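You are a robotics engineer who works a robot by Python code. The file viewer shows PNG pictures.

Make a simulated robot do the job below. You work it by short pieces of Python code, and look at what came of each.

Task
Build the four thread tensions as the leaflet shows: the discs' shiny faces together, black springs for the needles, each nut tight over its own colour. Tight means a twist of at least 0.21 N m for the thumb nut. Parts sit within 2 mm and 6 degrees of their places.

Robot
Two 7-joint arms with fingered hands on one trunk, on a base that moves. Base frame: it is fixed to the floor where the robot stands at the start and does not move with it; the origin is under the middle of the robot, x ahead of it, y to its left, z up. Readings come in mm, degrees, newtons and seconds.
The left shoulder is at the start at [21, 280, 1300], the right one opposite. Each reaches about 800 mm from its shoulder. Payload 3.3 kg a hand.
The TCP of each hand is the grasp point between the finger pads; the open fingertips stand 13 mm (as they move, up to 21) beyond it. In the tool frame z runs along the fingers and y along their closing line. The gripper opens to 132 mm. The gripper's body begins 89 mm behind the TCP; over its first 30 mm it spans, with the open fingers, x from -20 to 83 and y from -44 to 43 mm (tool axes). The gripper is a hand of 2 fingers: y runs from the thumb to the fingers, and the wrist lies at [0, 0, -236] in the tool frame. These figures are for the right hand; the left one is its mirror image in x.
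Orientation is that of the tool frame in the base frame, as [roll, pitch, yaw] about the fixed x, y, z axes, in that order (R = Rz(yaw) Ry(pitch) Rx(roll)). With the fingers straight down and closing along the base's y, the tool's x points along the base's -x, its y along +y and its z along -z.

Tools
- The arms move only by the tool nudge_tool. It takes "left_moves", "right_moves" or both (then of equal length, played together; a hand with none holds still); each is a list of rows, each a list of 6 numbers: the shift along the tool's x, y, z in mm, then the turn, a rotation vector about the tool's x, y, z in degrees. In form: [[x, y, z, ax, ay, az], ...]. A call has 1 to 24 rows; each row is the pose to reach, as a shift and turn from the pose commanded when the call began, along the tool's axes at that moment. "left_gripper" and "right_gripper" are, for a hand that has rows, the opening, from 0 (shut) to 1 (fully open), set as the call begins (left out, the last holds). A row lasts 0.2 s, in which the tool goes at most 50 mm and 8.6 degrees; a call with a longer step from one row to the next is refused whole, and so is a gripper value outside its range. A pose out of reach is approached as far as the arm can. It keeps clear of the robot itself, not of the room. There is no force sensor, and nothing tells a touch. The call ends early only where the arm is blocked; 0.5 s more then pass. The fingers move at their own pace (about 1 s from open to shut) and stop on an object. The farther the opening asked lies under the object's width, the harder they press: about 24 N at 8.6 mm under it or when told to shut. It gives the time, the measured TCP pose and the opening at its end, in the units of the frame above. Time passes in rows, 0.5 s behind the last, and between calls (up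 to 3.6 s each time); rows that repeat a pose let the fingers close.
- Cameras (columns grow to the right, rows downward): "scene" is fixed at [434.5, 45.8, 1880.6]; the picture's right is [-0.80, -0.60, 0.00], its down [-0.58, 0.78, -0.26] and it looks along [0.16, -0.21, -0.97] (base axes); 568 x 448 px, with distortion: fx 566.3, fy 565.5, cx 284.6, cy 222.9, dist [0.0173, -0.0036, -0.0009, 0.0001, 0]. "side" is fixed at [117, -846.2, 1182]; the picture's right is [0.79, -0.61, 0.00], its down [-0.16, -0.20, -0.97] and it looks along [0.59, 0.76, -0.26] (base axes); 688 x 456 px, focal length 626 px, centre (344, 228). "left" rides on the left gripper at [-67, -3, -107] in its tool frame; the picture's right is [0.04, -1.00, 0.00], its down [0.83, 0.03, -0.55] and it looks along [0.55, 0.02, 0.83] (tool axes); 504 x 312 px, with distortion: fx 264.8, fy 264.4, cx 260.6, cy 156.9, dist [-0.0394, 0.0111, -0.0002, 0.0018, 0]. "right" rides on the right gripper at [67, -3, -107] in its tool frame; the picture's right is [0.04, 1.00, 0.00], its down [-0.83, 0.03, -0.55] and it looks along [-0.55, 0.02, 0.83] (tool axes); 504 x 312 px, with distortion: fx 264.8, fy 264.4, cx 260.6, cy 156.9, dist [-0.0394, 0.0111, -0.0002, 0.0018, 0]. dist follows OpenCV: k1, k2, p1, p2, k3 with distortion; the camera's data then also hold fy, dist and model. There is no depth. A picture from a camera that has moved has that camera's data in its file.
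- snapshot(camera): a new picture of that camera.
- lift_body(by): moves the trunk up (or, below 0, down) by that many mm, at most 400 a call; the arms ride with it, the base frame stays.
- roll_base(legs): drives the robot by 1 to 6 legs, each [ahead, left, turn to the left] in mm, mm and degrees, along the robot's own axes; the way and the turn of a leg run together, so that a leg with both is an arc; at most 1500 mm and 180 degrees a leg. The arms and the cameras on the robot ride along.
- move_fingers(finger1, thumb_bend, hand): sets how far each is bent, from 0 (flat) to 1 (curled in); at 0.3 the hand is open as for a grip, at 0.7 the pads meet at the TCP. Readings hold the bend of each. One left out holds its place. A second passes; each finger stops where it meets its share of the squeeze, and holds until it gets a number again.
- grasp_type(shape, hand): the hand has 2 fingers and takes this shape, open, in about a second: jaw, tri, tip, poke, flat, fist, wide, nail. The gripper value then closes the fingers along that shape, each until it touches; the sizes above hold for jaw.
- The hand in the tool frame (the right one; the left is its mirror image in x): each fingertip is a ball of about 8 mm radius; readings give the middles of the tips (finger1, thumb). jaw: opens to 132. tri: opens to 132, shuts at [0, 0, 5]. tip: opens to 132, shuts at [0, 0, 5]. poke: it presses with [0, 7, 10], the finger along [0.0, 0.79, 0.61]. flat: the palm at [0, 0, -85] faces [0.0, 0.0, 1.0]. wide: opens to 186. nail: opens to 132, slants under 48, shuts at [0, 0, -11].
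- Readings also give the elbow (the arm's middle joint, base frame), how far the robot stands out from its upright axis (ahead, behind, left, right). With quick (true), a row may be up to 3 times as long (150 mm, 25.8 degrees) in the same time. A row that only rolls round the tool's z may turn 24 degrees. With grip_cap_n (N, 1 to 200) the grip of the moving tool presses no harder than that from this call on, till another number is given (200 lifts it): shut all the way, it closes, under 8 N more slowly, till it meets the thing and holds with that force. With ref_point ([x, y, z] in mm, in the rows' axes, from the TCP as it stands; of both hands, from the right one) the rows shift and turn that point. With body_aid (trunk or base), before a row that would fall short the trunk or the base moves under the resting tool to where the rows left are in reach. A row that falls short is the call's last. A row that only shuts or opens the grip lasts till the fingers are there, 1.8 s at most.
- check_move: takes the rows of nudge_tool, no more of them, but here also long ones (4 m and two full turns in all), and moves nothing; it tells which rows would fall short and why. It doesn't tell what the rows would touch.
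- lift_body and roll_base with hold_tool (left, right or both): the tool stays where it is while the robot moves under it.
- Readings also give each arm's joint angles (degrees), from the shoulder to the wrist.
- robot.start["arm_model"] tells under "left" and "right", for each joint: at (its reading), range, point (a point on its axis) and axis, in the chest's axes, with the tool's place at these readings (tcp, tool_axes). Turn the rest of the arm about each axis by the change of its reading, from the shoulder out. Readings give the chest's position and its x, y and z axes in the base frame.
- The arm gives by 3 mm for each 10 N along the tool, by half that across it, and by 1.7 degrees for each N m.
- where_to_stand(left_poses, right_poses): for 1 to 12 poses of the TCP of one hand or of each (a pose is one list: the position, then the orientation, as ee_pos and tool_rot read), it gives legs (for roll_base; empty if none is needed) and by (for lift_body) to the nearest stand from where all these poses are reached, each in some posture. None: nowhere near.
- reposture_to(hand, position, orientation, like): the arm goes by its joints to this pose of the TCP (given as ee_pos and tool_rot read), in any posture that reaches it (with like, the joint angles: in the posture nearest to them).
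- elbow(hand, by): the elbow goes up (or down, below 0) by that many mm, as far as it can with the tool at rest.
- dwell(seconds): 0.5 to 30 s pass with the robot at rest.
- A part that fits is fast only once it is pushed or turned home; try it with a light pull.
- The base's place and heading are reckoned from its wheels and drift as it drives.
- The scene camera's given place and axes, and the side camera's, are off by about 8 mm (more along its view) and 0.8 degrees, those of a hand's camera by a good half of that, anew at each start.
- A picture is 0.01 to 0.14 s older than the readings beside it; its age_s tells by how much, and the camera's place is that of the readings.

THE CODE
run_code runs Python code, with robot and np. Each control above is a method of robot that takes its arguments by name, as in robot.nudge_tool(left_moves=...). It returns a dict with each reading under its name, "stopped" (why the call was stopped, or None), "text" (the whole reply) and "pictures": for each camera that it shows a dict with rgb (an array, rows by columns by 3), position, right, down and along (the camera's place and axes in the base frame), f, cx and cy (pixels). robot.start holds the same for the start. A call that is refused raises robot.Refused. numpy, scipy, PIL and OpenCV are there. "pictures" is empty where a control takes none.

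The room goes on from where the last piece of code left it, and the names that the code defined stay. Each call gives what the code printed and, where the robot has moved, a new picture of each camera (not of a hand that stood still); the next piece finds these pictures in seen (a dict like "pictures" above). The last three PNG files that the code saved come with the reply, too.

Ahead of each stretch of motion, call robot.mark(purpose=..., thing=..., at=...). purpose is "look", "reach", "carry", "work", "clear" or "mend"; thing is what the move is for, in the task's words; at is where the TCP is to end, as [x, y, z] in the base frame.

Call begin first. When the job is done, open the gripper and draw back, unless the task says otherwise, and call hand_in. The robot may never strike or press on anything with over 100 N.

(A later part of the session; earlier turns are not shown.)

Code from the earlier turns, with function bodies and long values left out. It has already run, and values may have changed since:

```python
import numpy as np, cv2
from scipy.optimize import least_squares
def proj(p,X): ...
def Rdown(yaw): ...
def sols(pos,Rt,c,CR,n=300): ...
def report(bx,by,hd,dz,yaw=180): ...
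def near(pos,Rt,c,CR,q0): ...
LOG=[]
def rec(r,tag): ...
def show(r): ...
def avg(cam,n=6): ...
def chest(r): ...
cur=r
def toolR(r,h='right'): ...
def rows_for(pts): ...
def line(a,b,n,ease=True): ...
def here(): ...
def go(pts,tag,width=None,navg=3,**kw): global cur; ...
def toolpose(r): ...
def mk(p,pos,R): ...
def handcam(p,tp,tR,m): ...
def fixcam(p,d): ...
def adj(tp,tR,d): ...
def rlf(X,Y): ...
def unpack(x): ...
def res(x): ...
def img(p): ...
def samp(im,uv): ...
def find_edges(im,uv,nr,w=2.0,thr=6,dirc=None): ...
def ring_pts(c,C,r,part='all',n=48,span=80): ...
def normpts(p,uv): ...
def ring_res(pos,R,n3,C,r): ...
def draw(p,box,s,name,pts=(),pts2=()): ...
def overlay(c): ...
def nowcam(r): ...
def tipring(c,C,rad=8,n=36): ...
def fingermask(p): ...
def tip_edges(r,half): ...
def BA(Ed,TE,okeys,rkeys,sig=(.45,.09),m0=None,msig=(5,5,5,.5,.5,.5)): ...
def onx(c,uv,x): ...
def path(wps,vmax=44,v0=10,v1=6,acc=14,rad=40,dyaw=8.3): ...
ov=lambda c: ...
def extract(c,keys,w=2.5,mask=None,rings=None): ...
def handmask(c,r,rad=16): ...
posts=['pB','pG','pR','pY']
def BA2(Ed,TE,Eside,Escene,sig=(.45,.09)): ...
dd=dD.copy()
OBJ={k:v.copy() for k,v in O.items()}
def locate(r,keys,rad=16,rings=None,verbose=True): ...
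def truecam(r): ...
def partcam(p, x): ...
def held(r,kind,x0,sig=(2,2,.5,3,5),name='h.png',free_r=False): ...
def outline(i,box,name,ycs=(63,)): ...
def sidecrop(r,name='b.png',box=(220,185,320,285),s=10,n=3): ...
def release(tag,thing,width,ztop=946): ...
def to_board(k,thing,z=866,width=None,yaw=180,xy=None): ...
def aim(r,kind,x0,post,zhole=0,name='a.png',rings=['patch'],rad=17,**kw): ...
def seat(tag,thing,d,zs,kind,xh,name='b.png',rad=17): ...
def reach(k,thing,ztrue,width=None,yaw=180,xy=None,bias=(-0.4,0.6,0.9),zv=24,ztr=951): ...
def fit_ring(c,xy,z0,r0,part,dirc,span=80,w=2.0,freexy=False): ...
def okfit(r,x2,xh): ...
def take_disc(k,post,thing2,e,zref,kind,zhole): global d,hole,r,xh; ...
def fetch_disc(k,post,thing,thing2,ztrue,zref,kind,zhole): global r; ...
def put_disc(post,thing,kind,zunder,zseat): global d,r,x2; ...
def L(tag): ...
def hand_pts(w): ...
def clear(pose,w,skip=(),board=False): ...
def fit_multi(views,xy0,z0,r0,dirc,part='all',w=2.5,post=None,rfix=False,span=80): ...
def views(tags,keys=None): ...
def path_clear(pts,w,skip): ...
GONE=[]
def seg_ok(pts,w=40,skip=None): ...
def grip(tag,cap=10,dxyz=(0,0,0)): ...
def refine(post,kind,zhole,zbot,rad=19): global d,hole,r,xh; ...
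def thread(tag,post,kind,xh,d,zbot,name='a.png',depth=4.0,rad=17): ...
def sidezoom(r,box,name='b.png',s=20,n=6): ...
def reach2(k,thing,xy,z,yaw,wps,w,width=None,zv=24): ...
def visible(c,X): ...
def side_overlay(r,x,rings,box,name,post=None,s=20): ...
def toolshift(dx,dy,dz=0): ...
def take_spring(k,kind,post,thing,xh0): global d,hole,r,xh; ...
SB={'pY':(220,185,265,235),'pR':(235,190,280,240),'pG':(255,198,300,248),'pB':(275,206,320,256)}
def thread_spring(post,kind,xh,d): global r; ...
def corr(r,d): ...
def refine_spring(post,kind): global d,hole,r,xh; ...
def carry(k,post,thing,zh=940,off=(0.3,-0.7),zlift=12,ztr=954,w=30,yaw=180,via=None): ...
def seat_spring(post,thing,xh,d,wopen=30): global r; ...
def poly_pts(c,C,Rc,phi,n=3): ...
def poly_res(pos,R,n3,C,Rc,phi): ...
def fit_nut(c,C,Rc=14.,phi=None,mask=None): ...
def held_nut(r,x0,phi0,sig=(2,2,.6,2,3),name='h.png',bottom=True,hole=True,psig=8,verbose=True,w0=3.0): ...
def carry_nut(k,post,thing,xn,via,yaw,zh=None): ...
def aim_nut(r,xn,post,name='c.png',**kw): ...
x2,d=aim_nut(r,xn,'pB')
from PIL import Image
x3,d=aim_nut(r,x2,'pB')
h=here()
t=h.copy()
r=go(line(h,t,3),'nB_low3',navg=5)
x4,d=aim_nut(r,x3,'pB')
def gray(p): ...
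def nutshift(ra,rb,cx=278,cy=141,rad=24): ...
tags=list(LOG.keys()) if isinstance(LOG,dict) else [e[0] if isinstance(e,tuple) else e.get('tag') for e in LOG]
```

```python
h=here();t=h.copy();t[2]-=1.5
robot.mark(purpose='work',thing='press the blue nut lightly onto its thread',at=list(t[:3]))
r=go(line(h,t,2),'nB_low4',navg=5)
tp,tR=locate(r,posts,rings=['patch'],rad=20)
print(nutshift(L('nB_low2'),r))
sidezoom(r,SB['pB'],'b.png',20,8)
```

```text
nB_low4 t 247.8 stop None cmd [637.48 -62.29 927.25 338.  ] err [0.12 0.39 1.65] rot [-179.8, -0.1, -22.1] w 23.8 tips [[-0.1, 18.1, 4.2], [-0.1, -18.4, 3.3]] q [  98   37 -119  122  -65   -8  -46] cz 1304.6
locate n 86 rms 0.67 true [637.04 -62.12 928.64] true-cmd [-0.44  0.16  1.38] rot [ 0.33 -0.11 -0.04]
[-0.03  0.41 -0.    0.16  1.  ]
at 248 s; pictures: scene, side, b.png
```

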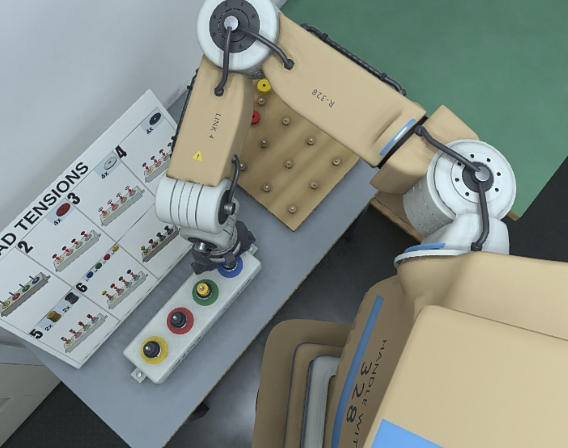

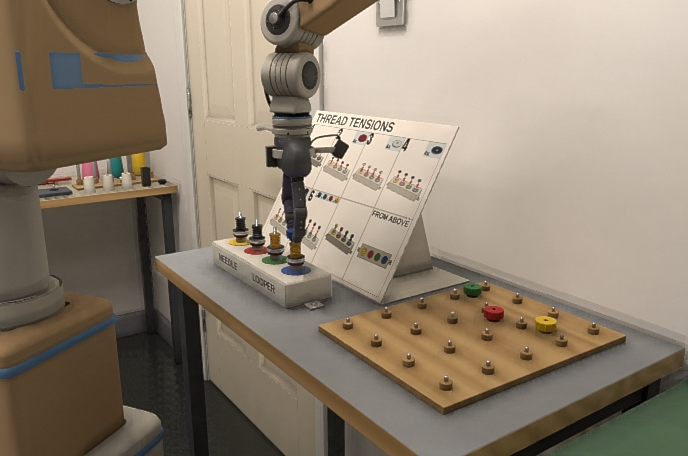

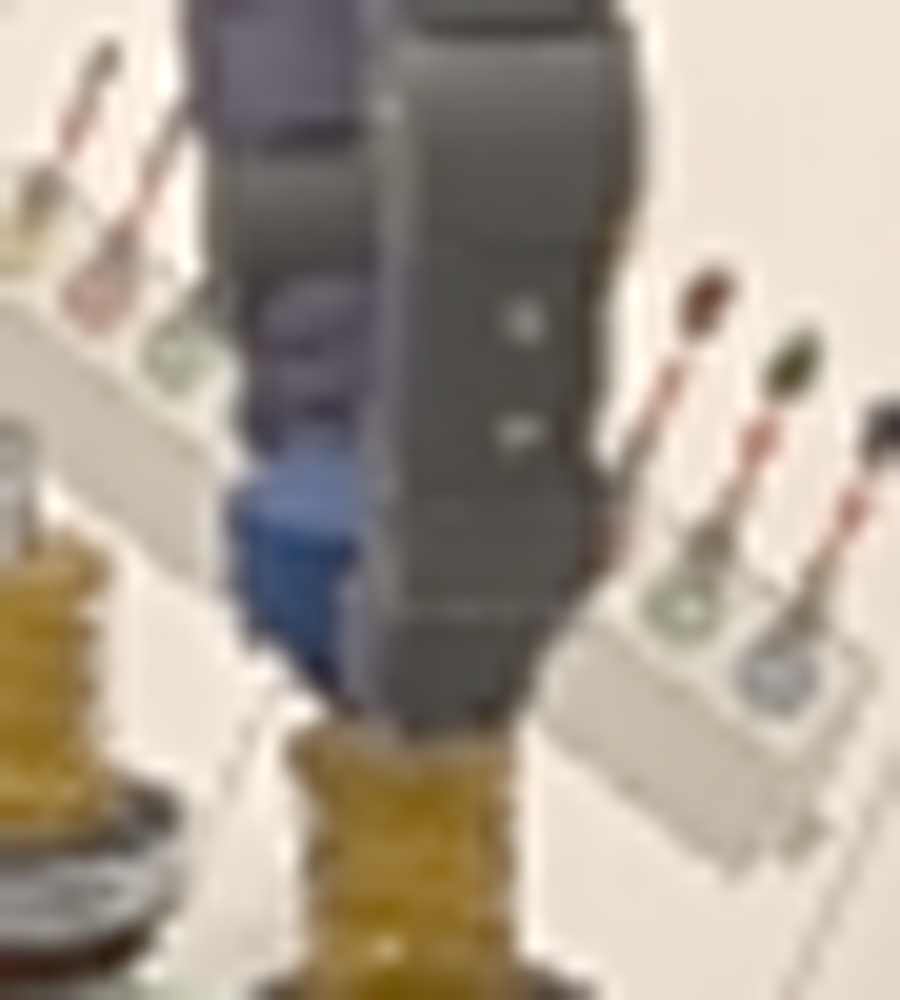

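```python
def screw_pts(c,off,y0,y1,z0,z1,n):
    s=np.arange(1,n+1)/n
    out=[]
    for q in s:
        yw=y0+(y1-y0)*q
        out.append(np.r_[c-(Rdown(yw)@np.r_[off,0])[:2],z0+(z1-z0)*q,yw])
    return out
cB=np.array([637.8,-62.78])
pts=screw_pts(cB,[0.55,0.4],338,138,927.25,926.1,24)
print([clear(p,28,GONE+['pB']) for p in pts[::3]])
print(robot.check_move(right_moves=rows_for(pts))['text'])
seg_ok(pts,28,['pB'])
robot.mark(purpose='work',thing='screw the blue nut down',at=list(pts[-1][:3]))
r=go(pts,'nB_turn1',navg=5)
tp,tR=locate(r,posts,rings=['patch'],rad=20)
print(nutshift(L('nB_low2'),r))
sidezoom(r,SB['pB'],'b.png',20,8)
Image.fromarray(r['pictures']['right']['rgb']).resize((1512,936),Image.LANCZOS).save('a.png')
```

```text
[(32.1, 'pG'), (42.2, 'pG'), (53.0, 'pG'), (53.2, 'pG'), (41.8, 'pG'), (29.3, 'pG'), (22.7, 'pG'), (27.5, 'pG')]
every row is in reach
right fingertips at the last pose, as now bent (base frame): [[650.0, -50.0, 922.0], [626.0, -77.0, 922.0]]
clearance (22.7, 'pG', (np.float64(638.0), np.float64(-63.0), np.float64(926.0), np.float64(177.0)))
nB_turn1 t 253.0 stop None cmd [637.94 -63.45 926.1  138.  ] err [-0.34  0.65  2.3 ] rot [179.9, 0.2, 138.0] w 24.1 tips [[-0.1, 18.1, 4.2], [-0.1, -18.4, 3.3]] q [  91   39 -110  120  -72  -10  152] cz 1306.4
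locate n 41 rms 0.71 true [637.72 -63.3  927.02] true-cmd [-0.22  0.15  0.92] rot [-0.22 -0.23 -0.06]
[ 0.01  1.05 -0.02  4.16  0.95]
at 253 s; pictures: scene, right, side, b.png, a.png
```

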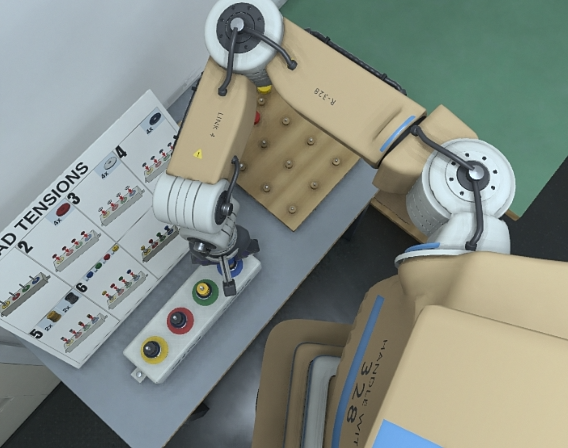

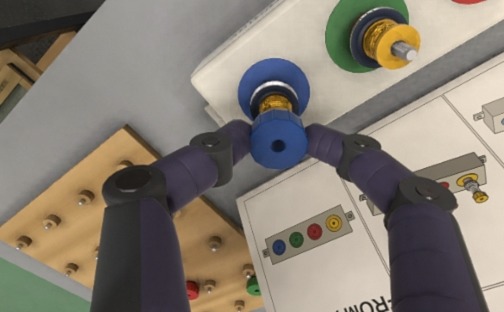

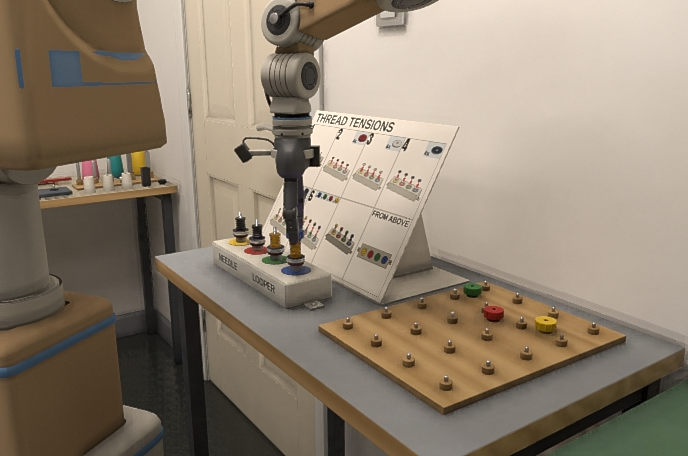

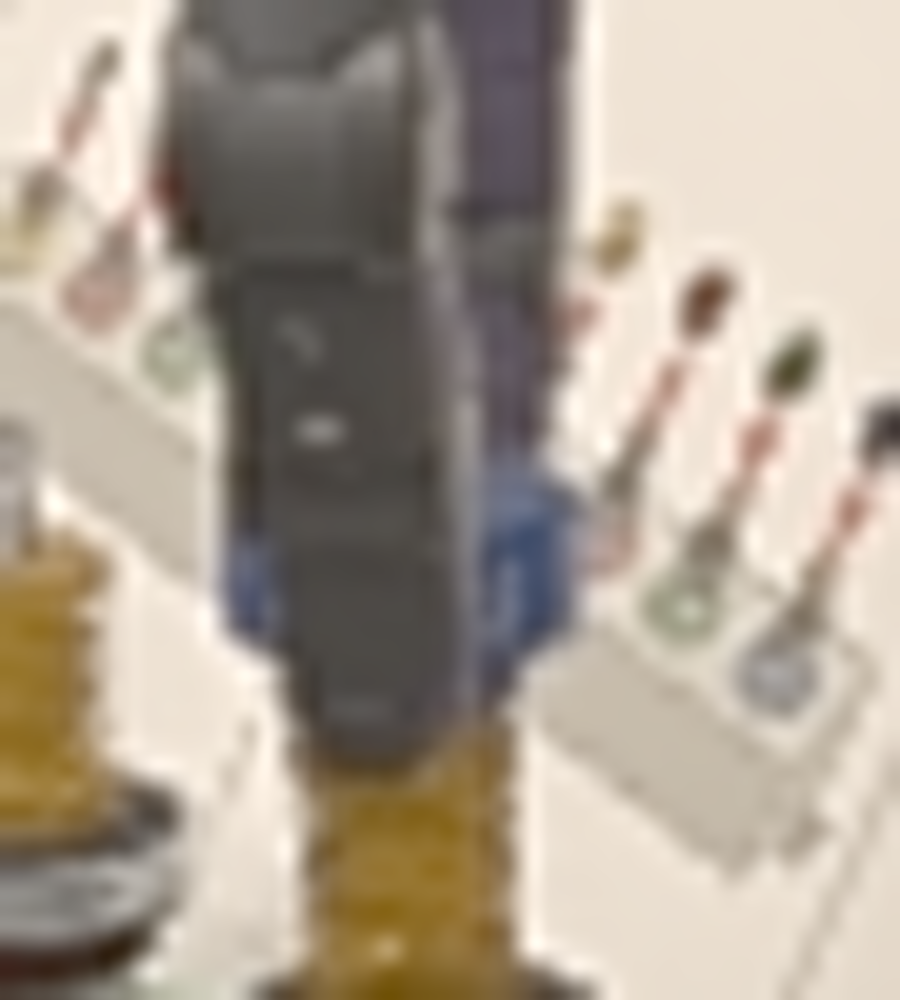

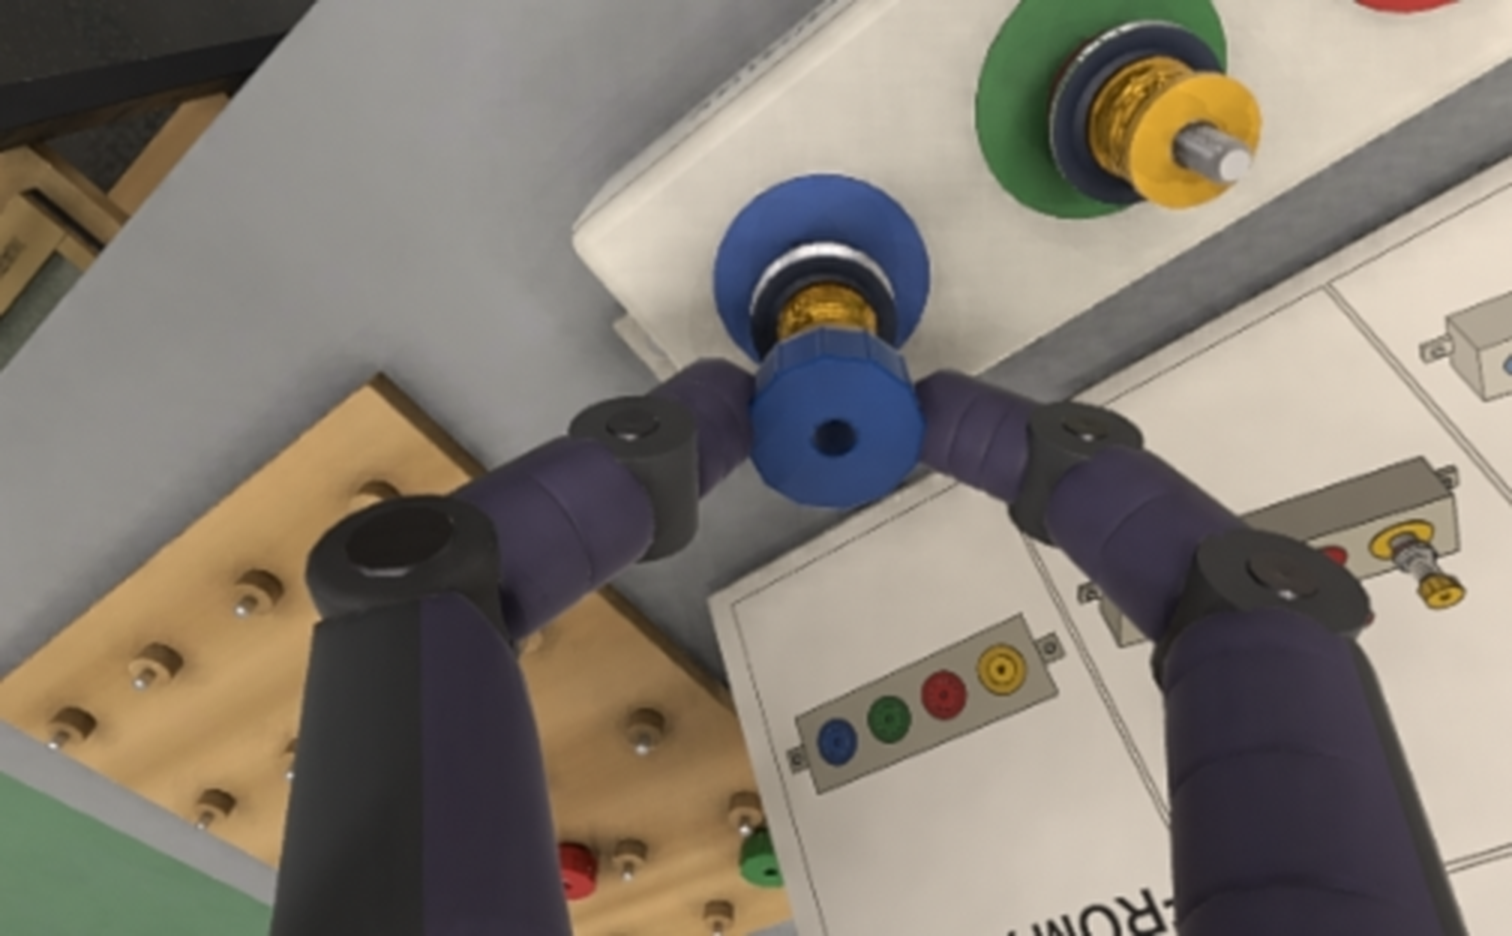

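```python
h=here();t=h.copy();t[2]=929.3
robot.mark(purpose='work',thing='light pull on the blue nut',at=list(t[:3]))
r=go(line(h,t,2),'nB_pull',navg=5)
tp,tR=locate(r,posts,rings=['patch'],rad=20)
print(nutshift(L('nB_turn1'),r))
sidezoom(r,SB['pB'],'b.png',20,8)
```

```text
nB_pull t 253.7 stop None cmd [637.94 -63.45 929.3  138.  ] err [-0.24 -1.35 -1.9 ] rot [179.9, 0.1, 138.0] w 24.0 tips [[-0.1, 18.1, 4.2], [-0.1, -18.4, 3.3]] q [  91   39 -110  121  -72  -10  152] cz 1306.3
locate n 42 rms 0.70 true [637.99 -63.51 927.92] true-cmd [ 0.04 -0.06 -1.38] rot [-0.11 -0.14 -0.04]
[ 0.01 -0.85 -0.17  0.04  1.01]
at 254 s; pictures: scene, side, b.png
```

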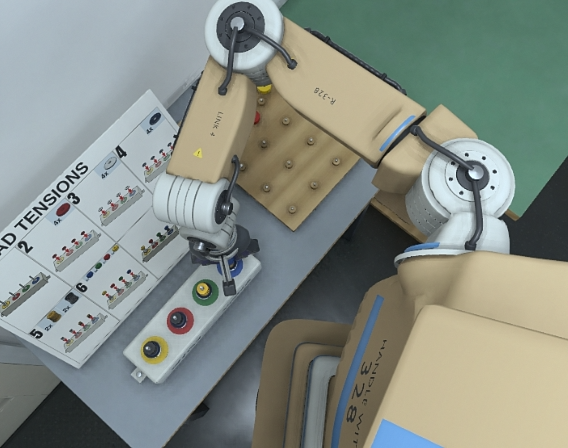

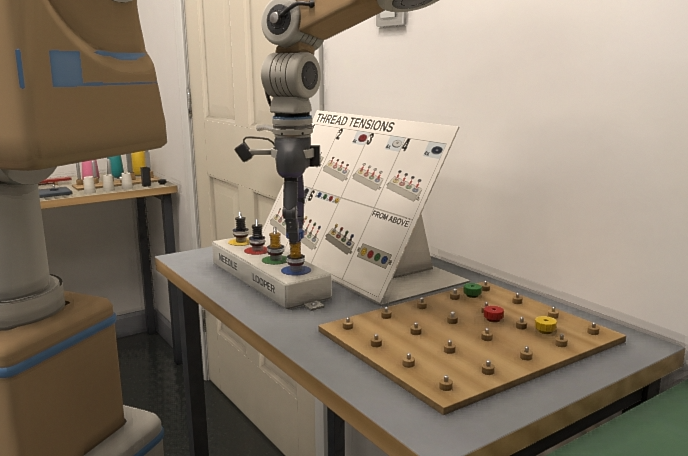

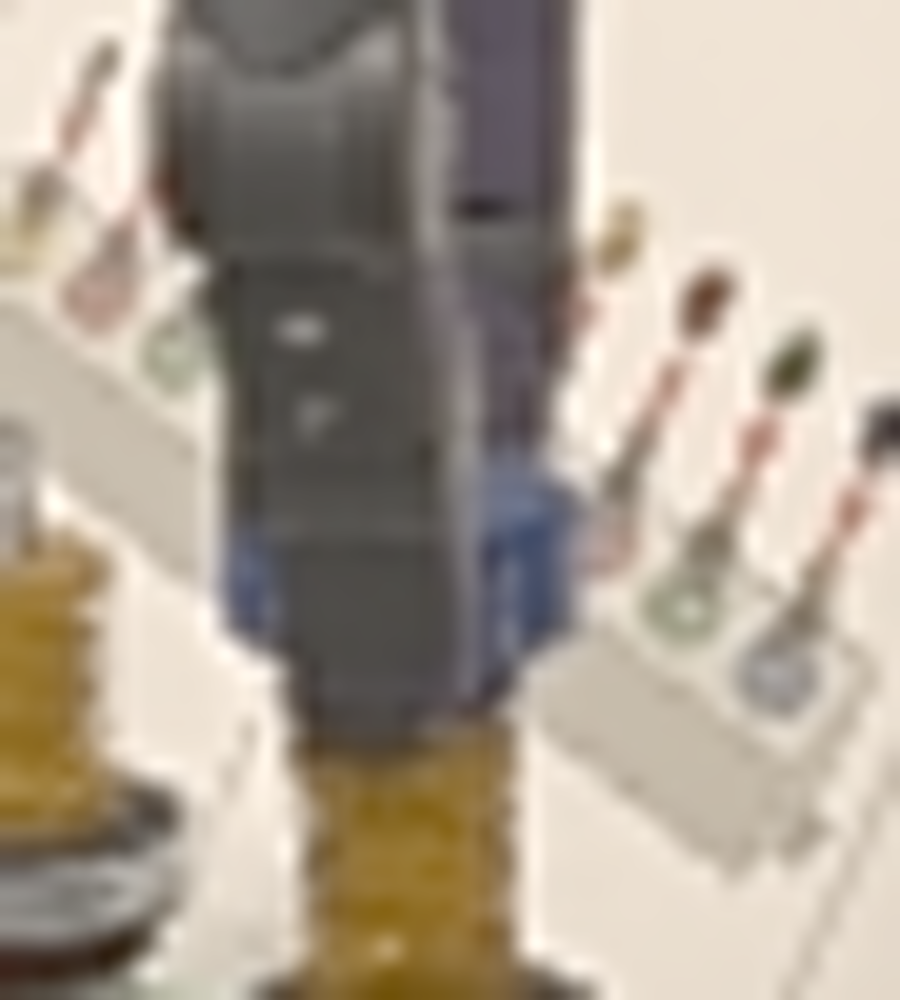

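```python
def rollback(c,z,y1,tag,thing,width=38,skip=()):
    h=here();y0=h[3];n=int(np.ceil(abs(y1-y0)/23.5))
    pts=[np.r_[h],np.r_[c,z,y0]]+[np.r_[c,z,y0+(y1-y0)*i/n] for i in range(1,n+1)]
    print(min(clear(np.r_[c,z,yw],width,GONE+list(skip)) for yw in np.arange(y0,y1,10)))
    ck=robot.check_move(right_moves=rows_for(pts))['text'];print(ck)
    assert ck.startswith('every')
    robot.mark(purpose='reach',thing=thing,at=[c[0],c[1],z])
    return go(pts,tag,width=width,navg=5)
cB=np.array([637.77,-62.71])
r=rollback(cB,928.0,433,'nB_back1','blue nut, new grip for the next stroke',skip=['pB'])
tp,tR=locate(r,posts,rings=['patch'],rad=20)
x5=held_nut(r,[0,0,-2,0,0],0,sig=(1,1,1,.3,.3),name='c.png')
print('nut top',tp+tR@x5[:3])
sidezoom(r,SB['pB'],'b.png',20,8)
```

```text
(20.2, 'pG')
every row is in reach
right fingertips at the last pose, as now bent (base frame): [[655.0, -68.0, 924.0], [621.0, -58.0, 924.0]]
nB_back1 t 258.0 stop None cmd [637.77 -62.71 928.   433.  ] err [ 0.83 -1.09  0.7 ] rot [-179.9, 0.1, 73.2] w 39.4 tips [[0.6, 27.2, 4.8], [0.4, -27.6, 4.0]] q [ 102   34 -126  122  -60   -7 -141] cz 1304.2
locate n 32 rms 0.36 true [637.85 -62.6  928.74] true-cmd [0.08 0.11 0.74] rot [-0.05  0.1   0.19]
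nut in hand [-1.11 -0.07 -1.05  0.07  0.69  0.71] rms 1.36 [-0.02, 0.08, 0.07]
nut top [637.47 -63.65 929.79]
at 258 s; pictures: scene, right, side, c.png, b.png
```

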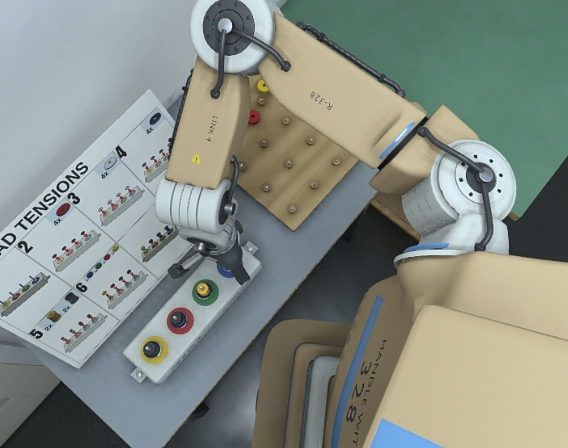

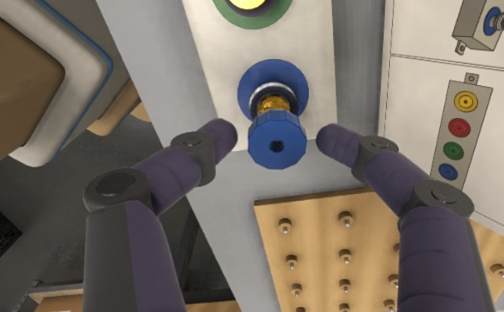

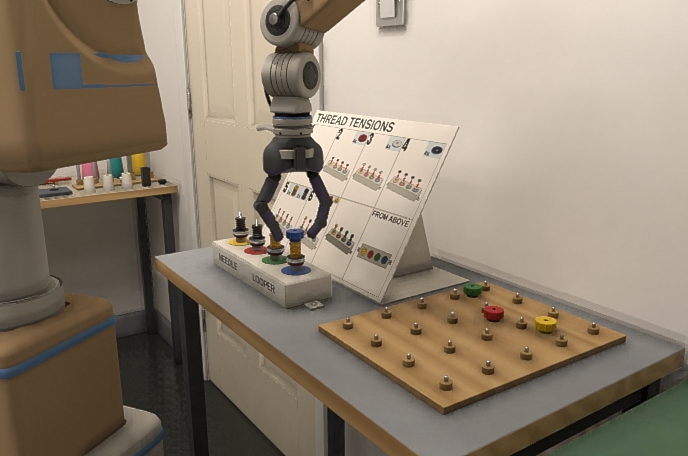

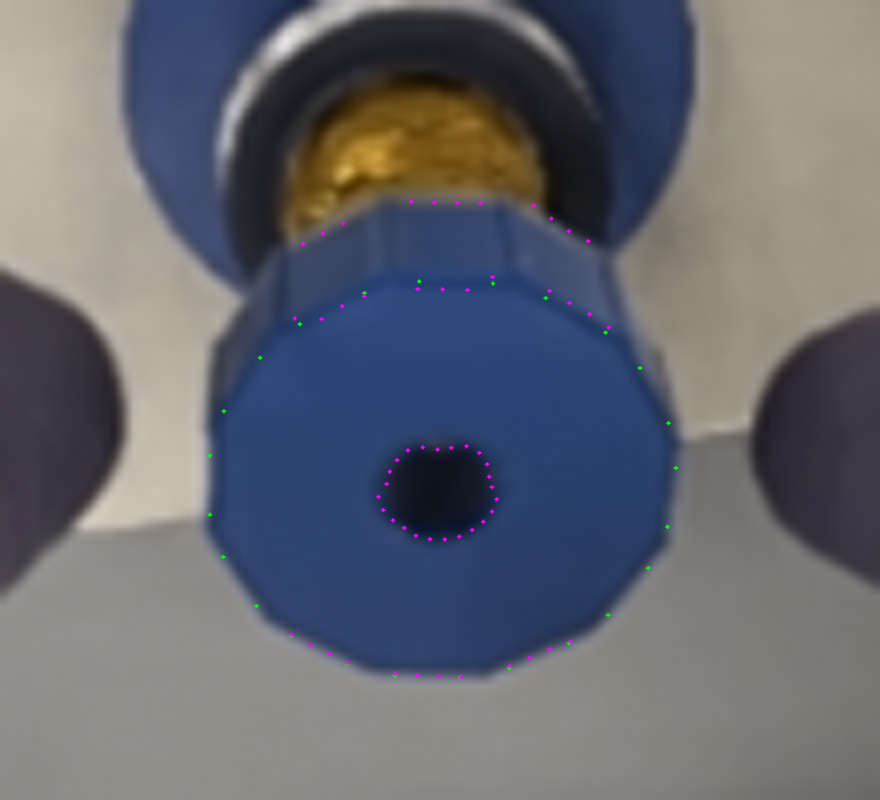

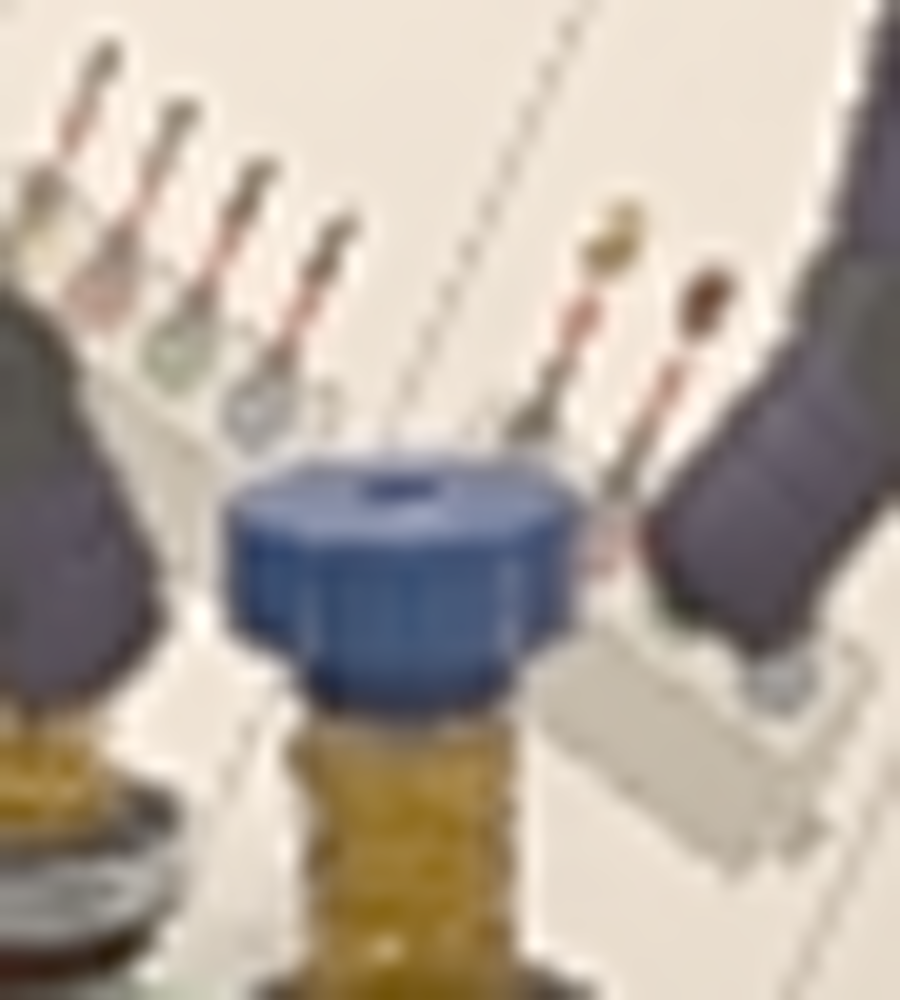

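```python
np.set_printoptions(linewidth=200)
for tg in ['nB_low2','nB_low3','nB_low4','nB_turn1','nB_pull','nB_back1']:
    s=L(tg)['pictures']['side'];a=s.get('f32',s['rgb']).astype(float)
    out=[]
    for col in (287,288,289):
        v=a[224:246,col]
        out.append(np.round(v[:,0]).astype(int))
    print(tg,'f32' in s);print(np.array(out))
cs=fixcam(L('nB_back1')['pictures']['side'],dd)
print(proj(cs,np.array([[*OBJ['pB'],930],[*OBJ['pB'],920],[*OBJ['pB'],911]])))
```

```text
nB_low2 True
[[ 63  54  52  59  60  52  41  34  37  37  36  34  92 221 238 231 227 226 185 200 220 228]
 [ 45  40  44  55  52  52  47  30  30  30  31  28  45 144 244 223 182 206 225 240 240 238]
 [ 48  46  42  60  54  52  52  29  20  20  17  17  18  42 100 156 231 232 178 118 139 197]]
nB_low3 True
[[ 70  66  48  50  81  89  67  53  30  36  36  36  58  74 141 235 230 225 184 200 220 229]
 [ 48  44  38  32  38  66  64  62  31  26  29  29  28  37 122 227 198 210 228 240 240 238]
 [ 56  51  43  40  53  64  61  62  35  18  22  22  24  25  51 120 166 247 179 114 136 198]]
nB_low4 True
[[ 70  66  49  49  86 122  72  50  29  36  36  36  58  74 141 235 230 225 186 199 221 229]
 [ 50  45  39  32  40  73  64  61  32  26  29  30  28  37 122 226 199 210 229 240 240 239]
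 [ 56  52  42  46  54  63  61  63  35  18  22  23  25  24  51 120 165 247 179 114 136 198]]
nB_turn1 True
[[ 33  32  33  34  35  27  30  32  35  52  56  45  40  50 138 241 236 231 188 201 221 229]
 [ 38  39  38  38  41  37  38  40  40  47  43  45  56  53  76 176 181 218 238 243 241 238]
 [ 39  39  38  44  38  34  38  41  42  38  34  36  39  37  36  64  66  92 136 115 144 199]]
nB_pull True
[[ 36  35  36  38  46  36  35  37  47  48  55  42  42  55 142 240 234 231 188 200 221 229]
 [ 39  40  39  41  45  40  42  44  52  42  45  48  60  56  84 200 190 216 236 243 241 239]
 [ 38  39  42  43  41  38  43  47  52  38  38  39  42  39  39  76  72  94 134 113 148 201]]
nB_back1 True
[[164 114 150 126 136 182 113  90  44  21  24  25  24  40 131 233 228 222 182 195 216 225]
 [107 132 132 126 162 163 101  97  54  23  24  25  24  21  78 203 194 208 225 235 236 234]
 [120 137 140 160 199 131  92  95  66  26  23  25  26  26  41 107 129 218 180 113 133 193]]
[[294.3  230.6 ]
 [294.5  236.79]
 [294.68 242.34]]
at 258 s; pictures: none, as the robot has not moved
```

```python
def roll(y1,tag,step=23.5,**kw):
    h=here();y0=h[3];n=int(np.ceil(abs(y1-y0)/step))
    pts=[np.r_[h[:3],y0+(y1-y0)*i/n] for i in range(1,n+1)]
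    ck=robot.check_move(right_moves=rows_for(pts))['text']
    assert ck.startswith('every'),ck
    return go(pts,tag,navg=5,**kw)
robot.mark(purpose='work',thing='screw the blue nut down',at=list(here()[:3]))
r0=grip('nB_g2',cap=15)
locate(r0,posts,rings=['patch'],rad=20)
r=roll(133,'nB_turn2')
tp,tR=locate(r,posts,rings=['patch'],rad=20)
print(nutshift(r0,r))
x5=held_nut(r,[0,0,-2,0,0],0,sig=(1,1,1,.3,.3),name='c.png')
sidezoom(r,SB['pB'],'b.png',20,8)
```

```text
nB_g2 t 259.5 stop None cmd [637.77 -62.71 928.   433.  ] err [ 0.63 -0.89  0.4 ] rot [-179.9, 0.1, 73.0] w 24.5 tips [[0.2, 18.7, 5.3], [0.2, -20.1, 4.4]] q [ 102   34 -126  122  -60   -7 -141] cz 1304.2
locate n 32 rms 0.39 true [637.57 -62.49 928.27] true-cmd [-0.2   0.22  0.27] rot [-0.08  0.11 -0.01]
nB_turn2 t 262.5 stop None cmd [637.77 -62.71 928.   133.  ] err [ 0.73  0.31 -1.3 ] rot [-179.8, 0.0, 132.9] w 24.6 tips [[0.4, 18.4, 5.2], [-0.7, -18.2, 3.7]] q [  91   39 -110  120  -72  -10  157] cz 1304.7
locate n 37 rms 0.58 true [637.75 -62.88 926.94] true-cmd [-0.02 -0.17 -1.06] rot [-0.22  0.22 -0.07]
[ 0.   -0.18  2.67 -0.01  1.08]
nut in hand [-0.69  0.   -1.66  0.03  1.88  6.74] rms 1.42 [-0.04, 0.14, 0.12]
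at 263 s; pictures: scene, right, side, c.png, b.png
```

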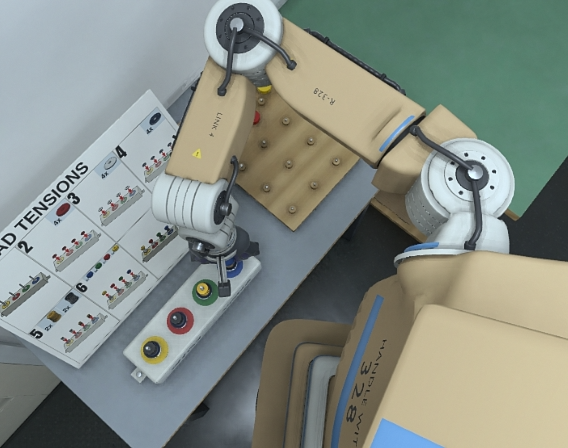

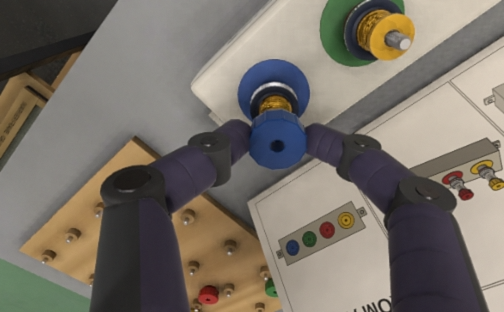

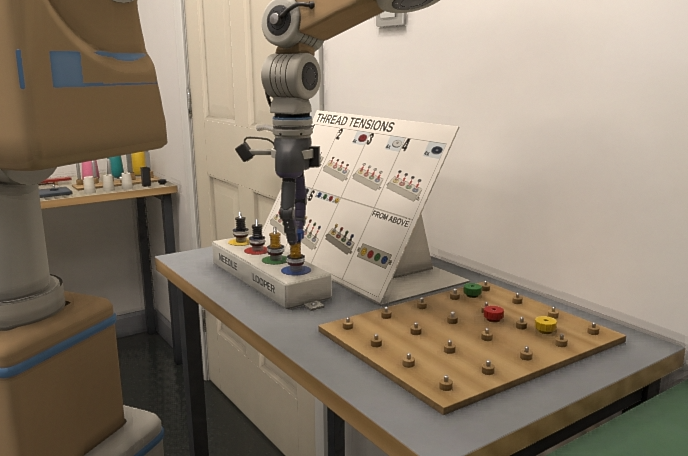

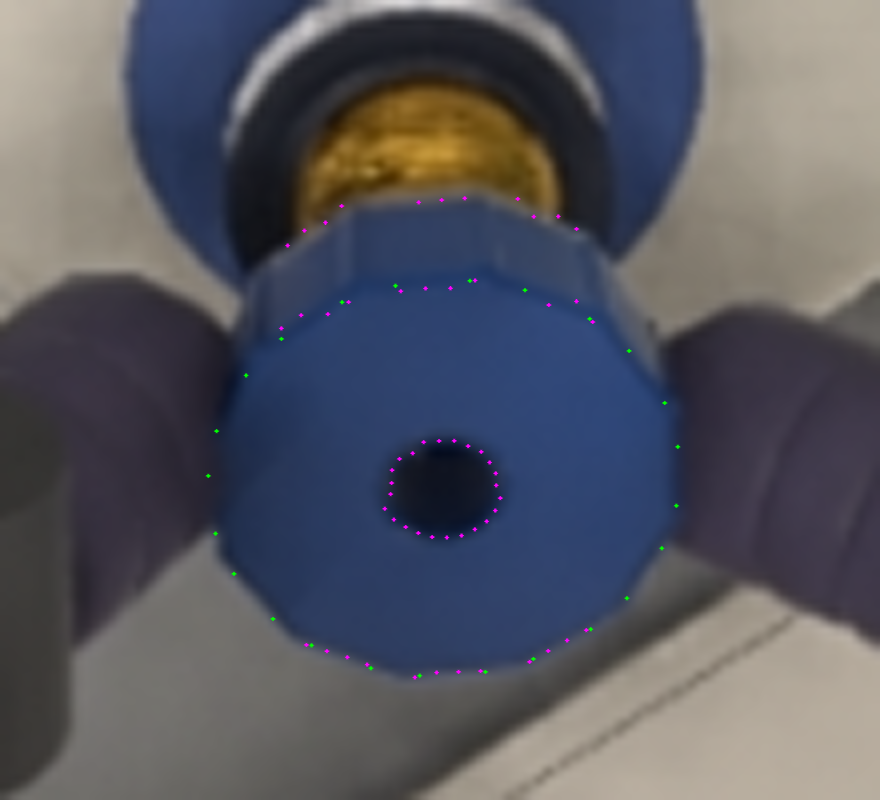

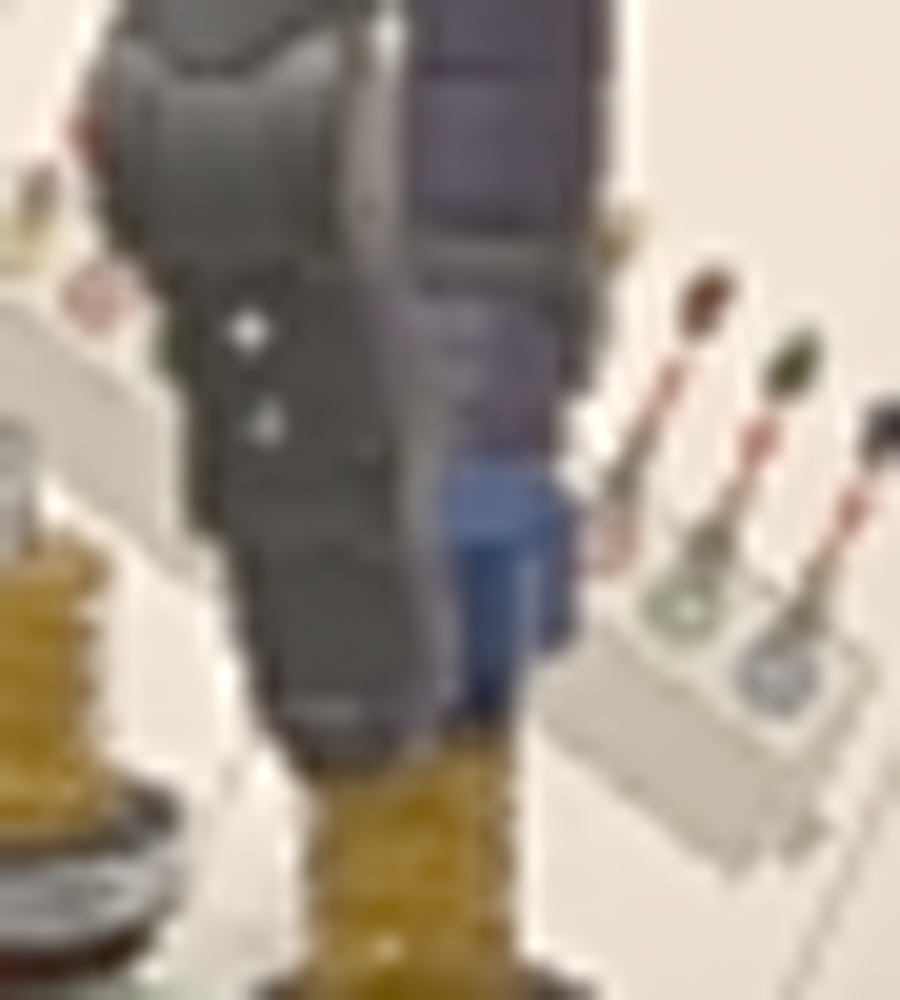

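```python
r=rollback(cB,926.6,439.5,'nB_back2','blue nut, new grip for the next stroke',skip=['pB'])
tp,tR=locate(r,posts,rings=['patch'],rad=20)
x5=held_nut(r,[0,0,-2,0,0],0,sig=(1,1,1,.3,.3),name='c.png')
print('nut top',tp+tR@x5[:3])
sidezoom(r,SB['pB'],'b.png',20,12)
def sideshift(ra,rb,box):
    from scipy.ndimage import map_coordinates,gaussian_filter
    A=ra['pictures']['side']['f32'];B=rb['pictures']['side']['f32']
    A=gaussian_filter(A,(0.8,0.8,0));B=gaussian_filter(B,(0.8,0.8,0))
    yy,xx=np.mgrid[box[1]:box[3],box[0]:box[2]];yy=yy.ravel();xx=xx.ravel()
    f=lambda q:np.concatenate([map_coordinates(B[...,k],[yy+q[0],xx+0.03*q[0]],order=3)*q[1]-A[yy,xx,k] for k in range(3)])
    s=least_squares(f,[0.3,1],loss='soft_l1',f_scale=4);return s.x[0]*1.62,np.sqrt(np.mean(s.fun**2))
print(sideshift(L('nB_back1'),r,(288,227,302,240)))
```

```text
(19.4, 'pG')
every row is in reach
right fingertips at the last pose, as now bent (base frame): [[655.0, -66.0, 921.0], [619.0, -59.0, 922.0]]
nB_back2 t 267.0 stop None cmd [637.77 -62.71 926.6  439.5 ] err [ 0.23  1.41 -0.3 ] rot [-180.0, 0.1, 79.4] w 38.9 tips [[0.5, 27.1, 4.9], [0.0, -26.8, 5.1]] q [ 101   34 -125  122  -61   -7 -147] cz 1301.3
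locate n 32 rms 0.43 true [637.43 -62.65 926.99] true-cmd [-0.34  0.06  0.39] rot [-0.2   0.07 -0.07]
nut in hand [-1.36  0.28 -1.42  0.07  1.38  3.48] rms 1.29 [-0.0, 0.09, 0.12]
nut top [637.46 -64.03 928.42]
(np.float64(0.5394174907220859), np.float64(6.075042994140472))
at 267 s; pictures: scene, right, side, c.png, b.png
```

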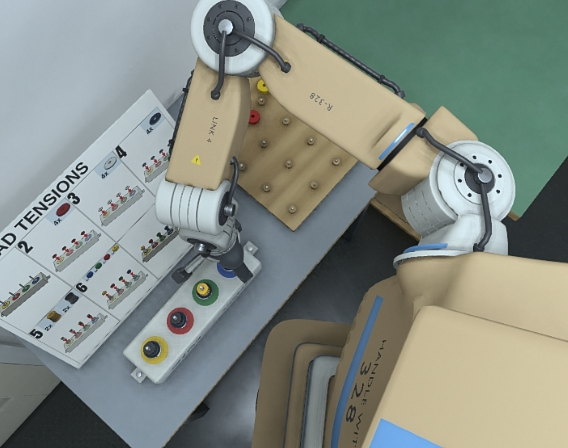

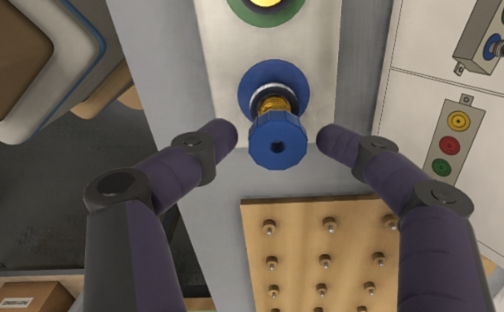

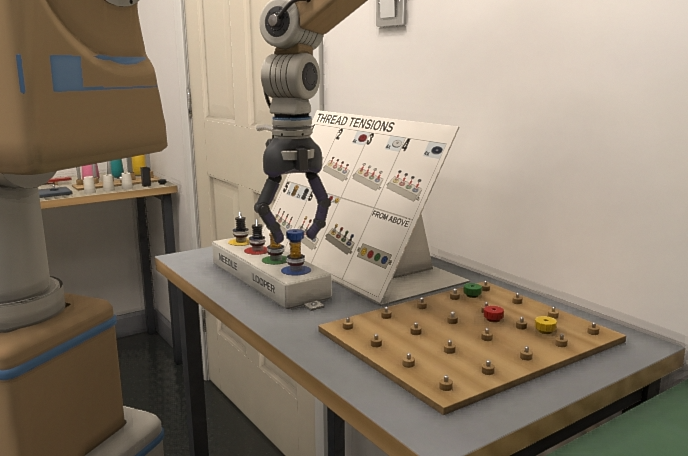

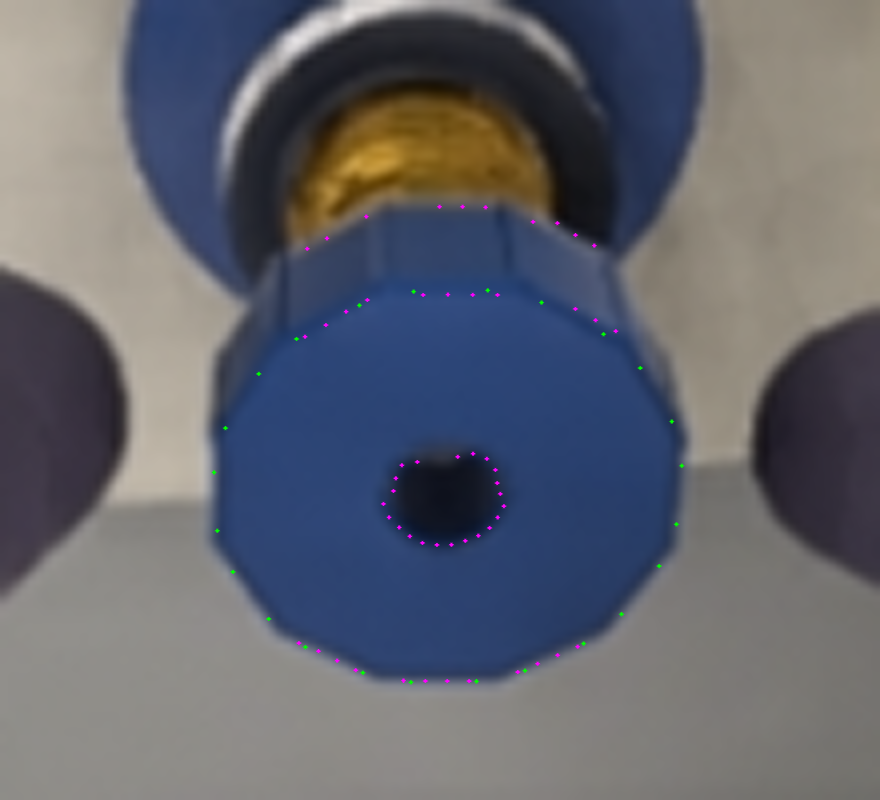

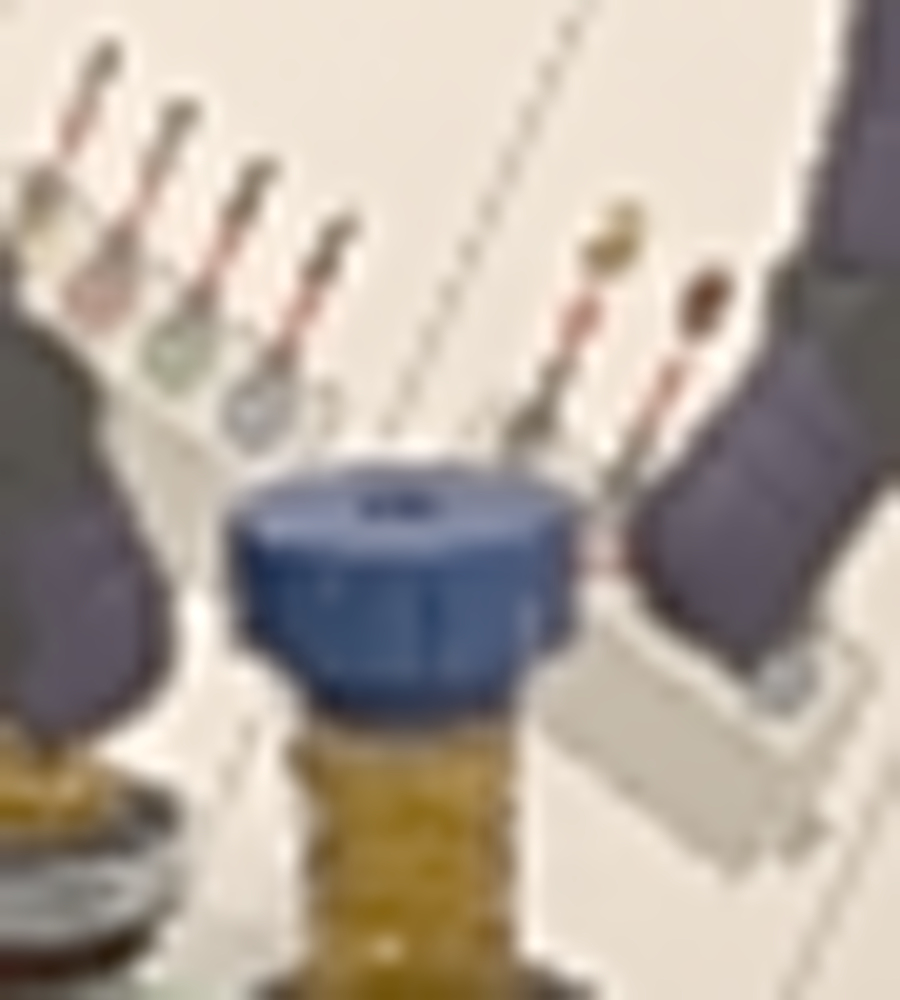

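```python
def stroke(y1,tag,thing,cap=15,step=23.5,dz=0):
    h=here();y0=h[3];n=int(np.ceil(abs(y1-y0)/step))
    pts=[h.copy()]+[np.r_[h[:3],y0+(y1-y0)*i/n] for i in range(1,n+1)]
    ck=robot.check_move(right_moves=rows_for(pts))['text']
    assert ck.startswith('every'),ck
    robot.mark(purpose='work',thing=thing,at=list(h[:3]))
    return go(pts,tag,navg=5,width=0,grip_cap_n=cap)
def look(r,post,x0=(0,0,-3,0,0),phi=0,side=True):
    tp,tR=locate(r,posts,rings=['patch'],rad=20)
    x=held_nut(r,list(x0),phi,sig=(1,1,1,.3,.3),name='c.png')
    if side: sidezoom(r,SB[post],'b.png',20,12)
    return x
r=stroke(125,'nB_turn3','screw the blue nut down')
x5=look(r,'pB',phi=3)
```

```text
nB_turn3 t 271.5 stop None cmd [637.77 -62.71 926.6  125.  ] err [ 0.43  0.71 -1.  ] rot [-179.8, 0.1, 124.8] w 23.9 tips [[0.1, 17.6, 3.3], [0.2, -19.1, 4.2]] q [  91   38 -111  120  -72  -10  165] cz 1306.6
locate n 36 rms 0.69 true [637.25 -62.9  926.04] true-cmd [-0.52 -0.19 -0.56] rot [-0.16  0.15 -0.12]
nut in hand [-0.53  0.33 -2.89  0.07  2.89  5.1 ] rms 1.51 [-0.13, 0.21, 0.25]
at 272 s; pictures: scene, right, side, c.png, b.png
```

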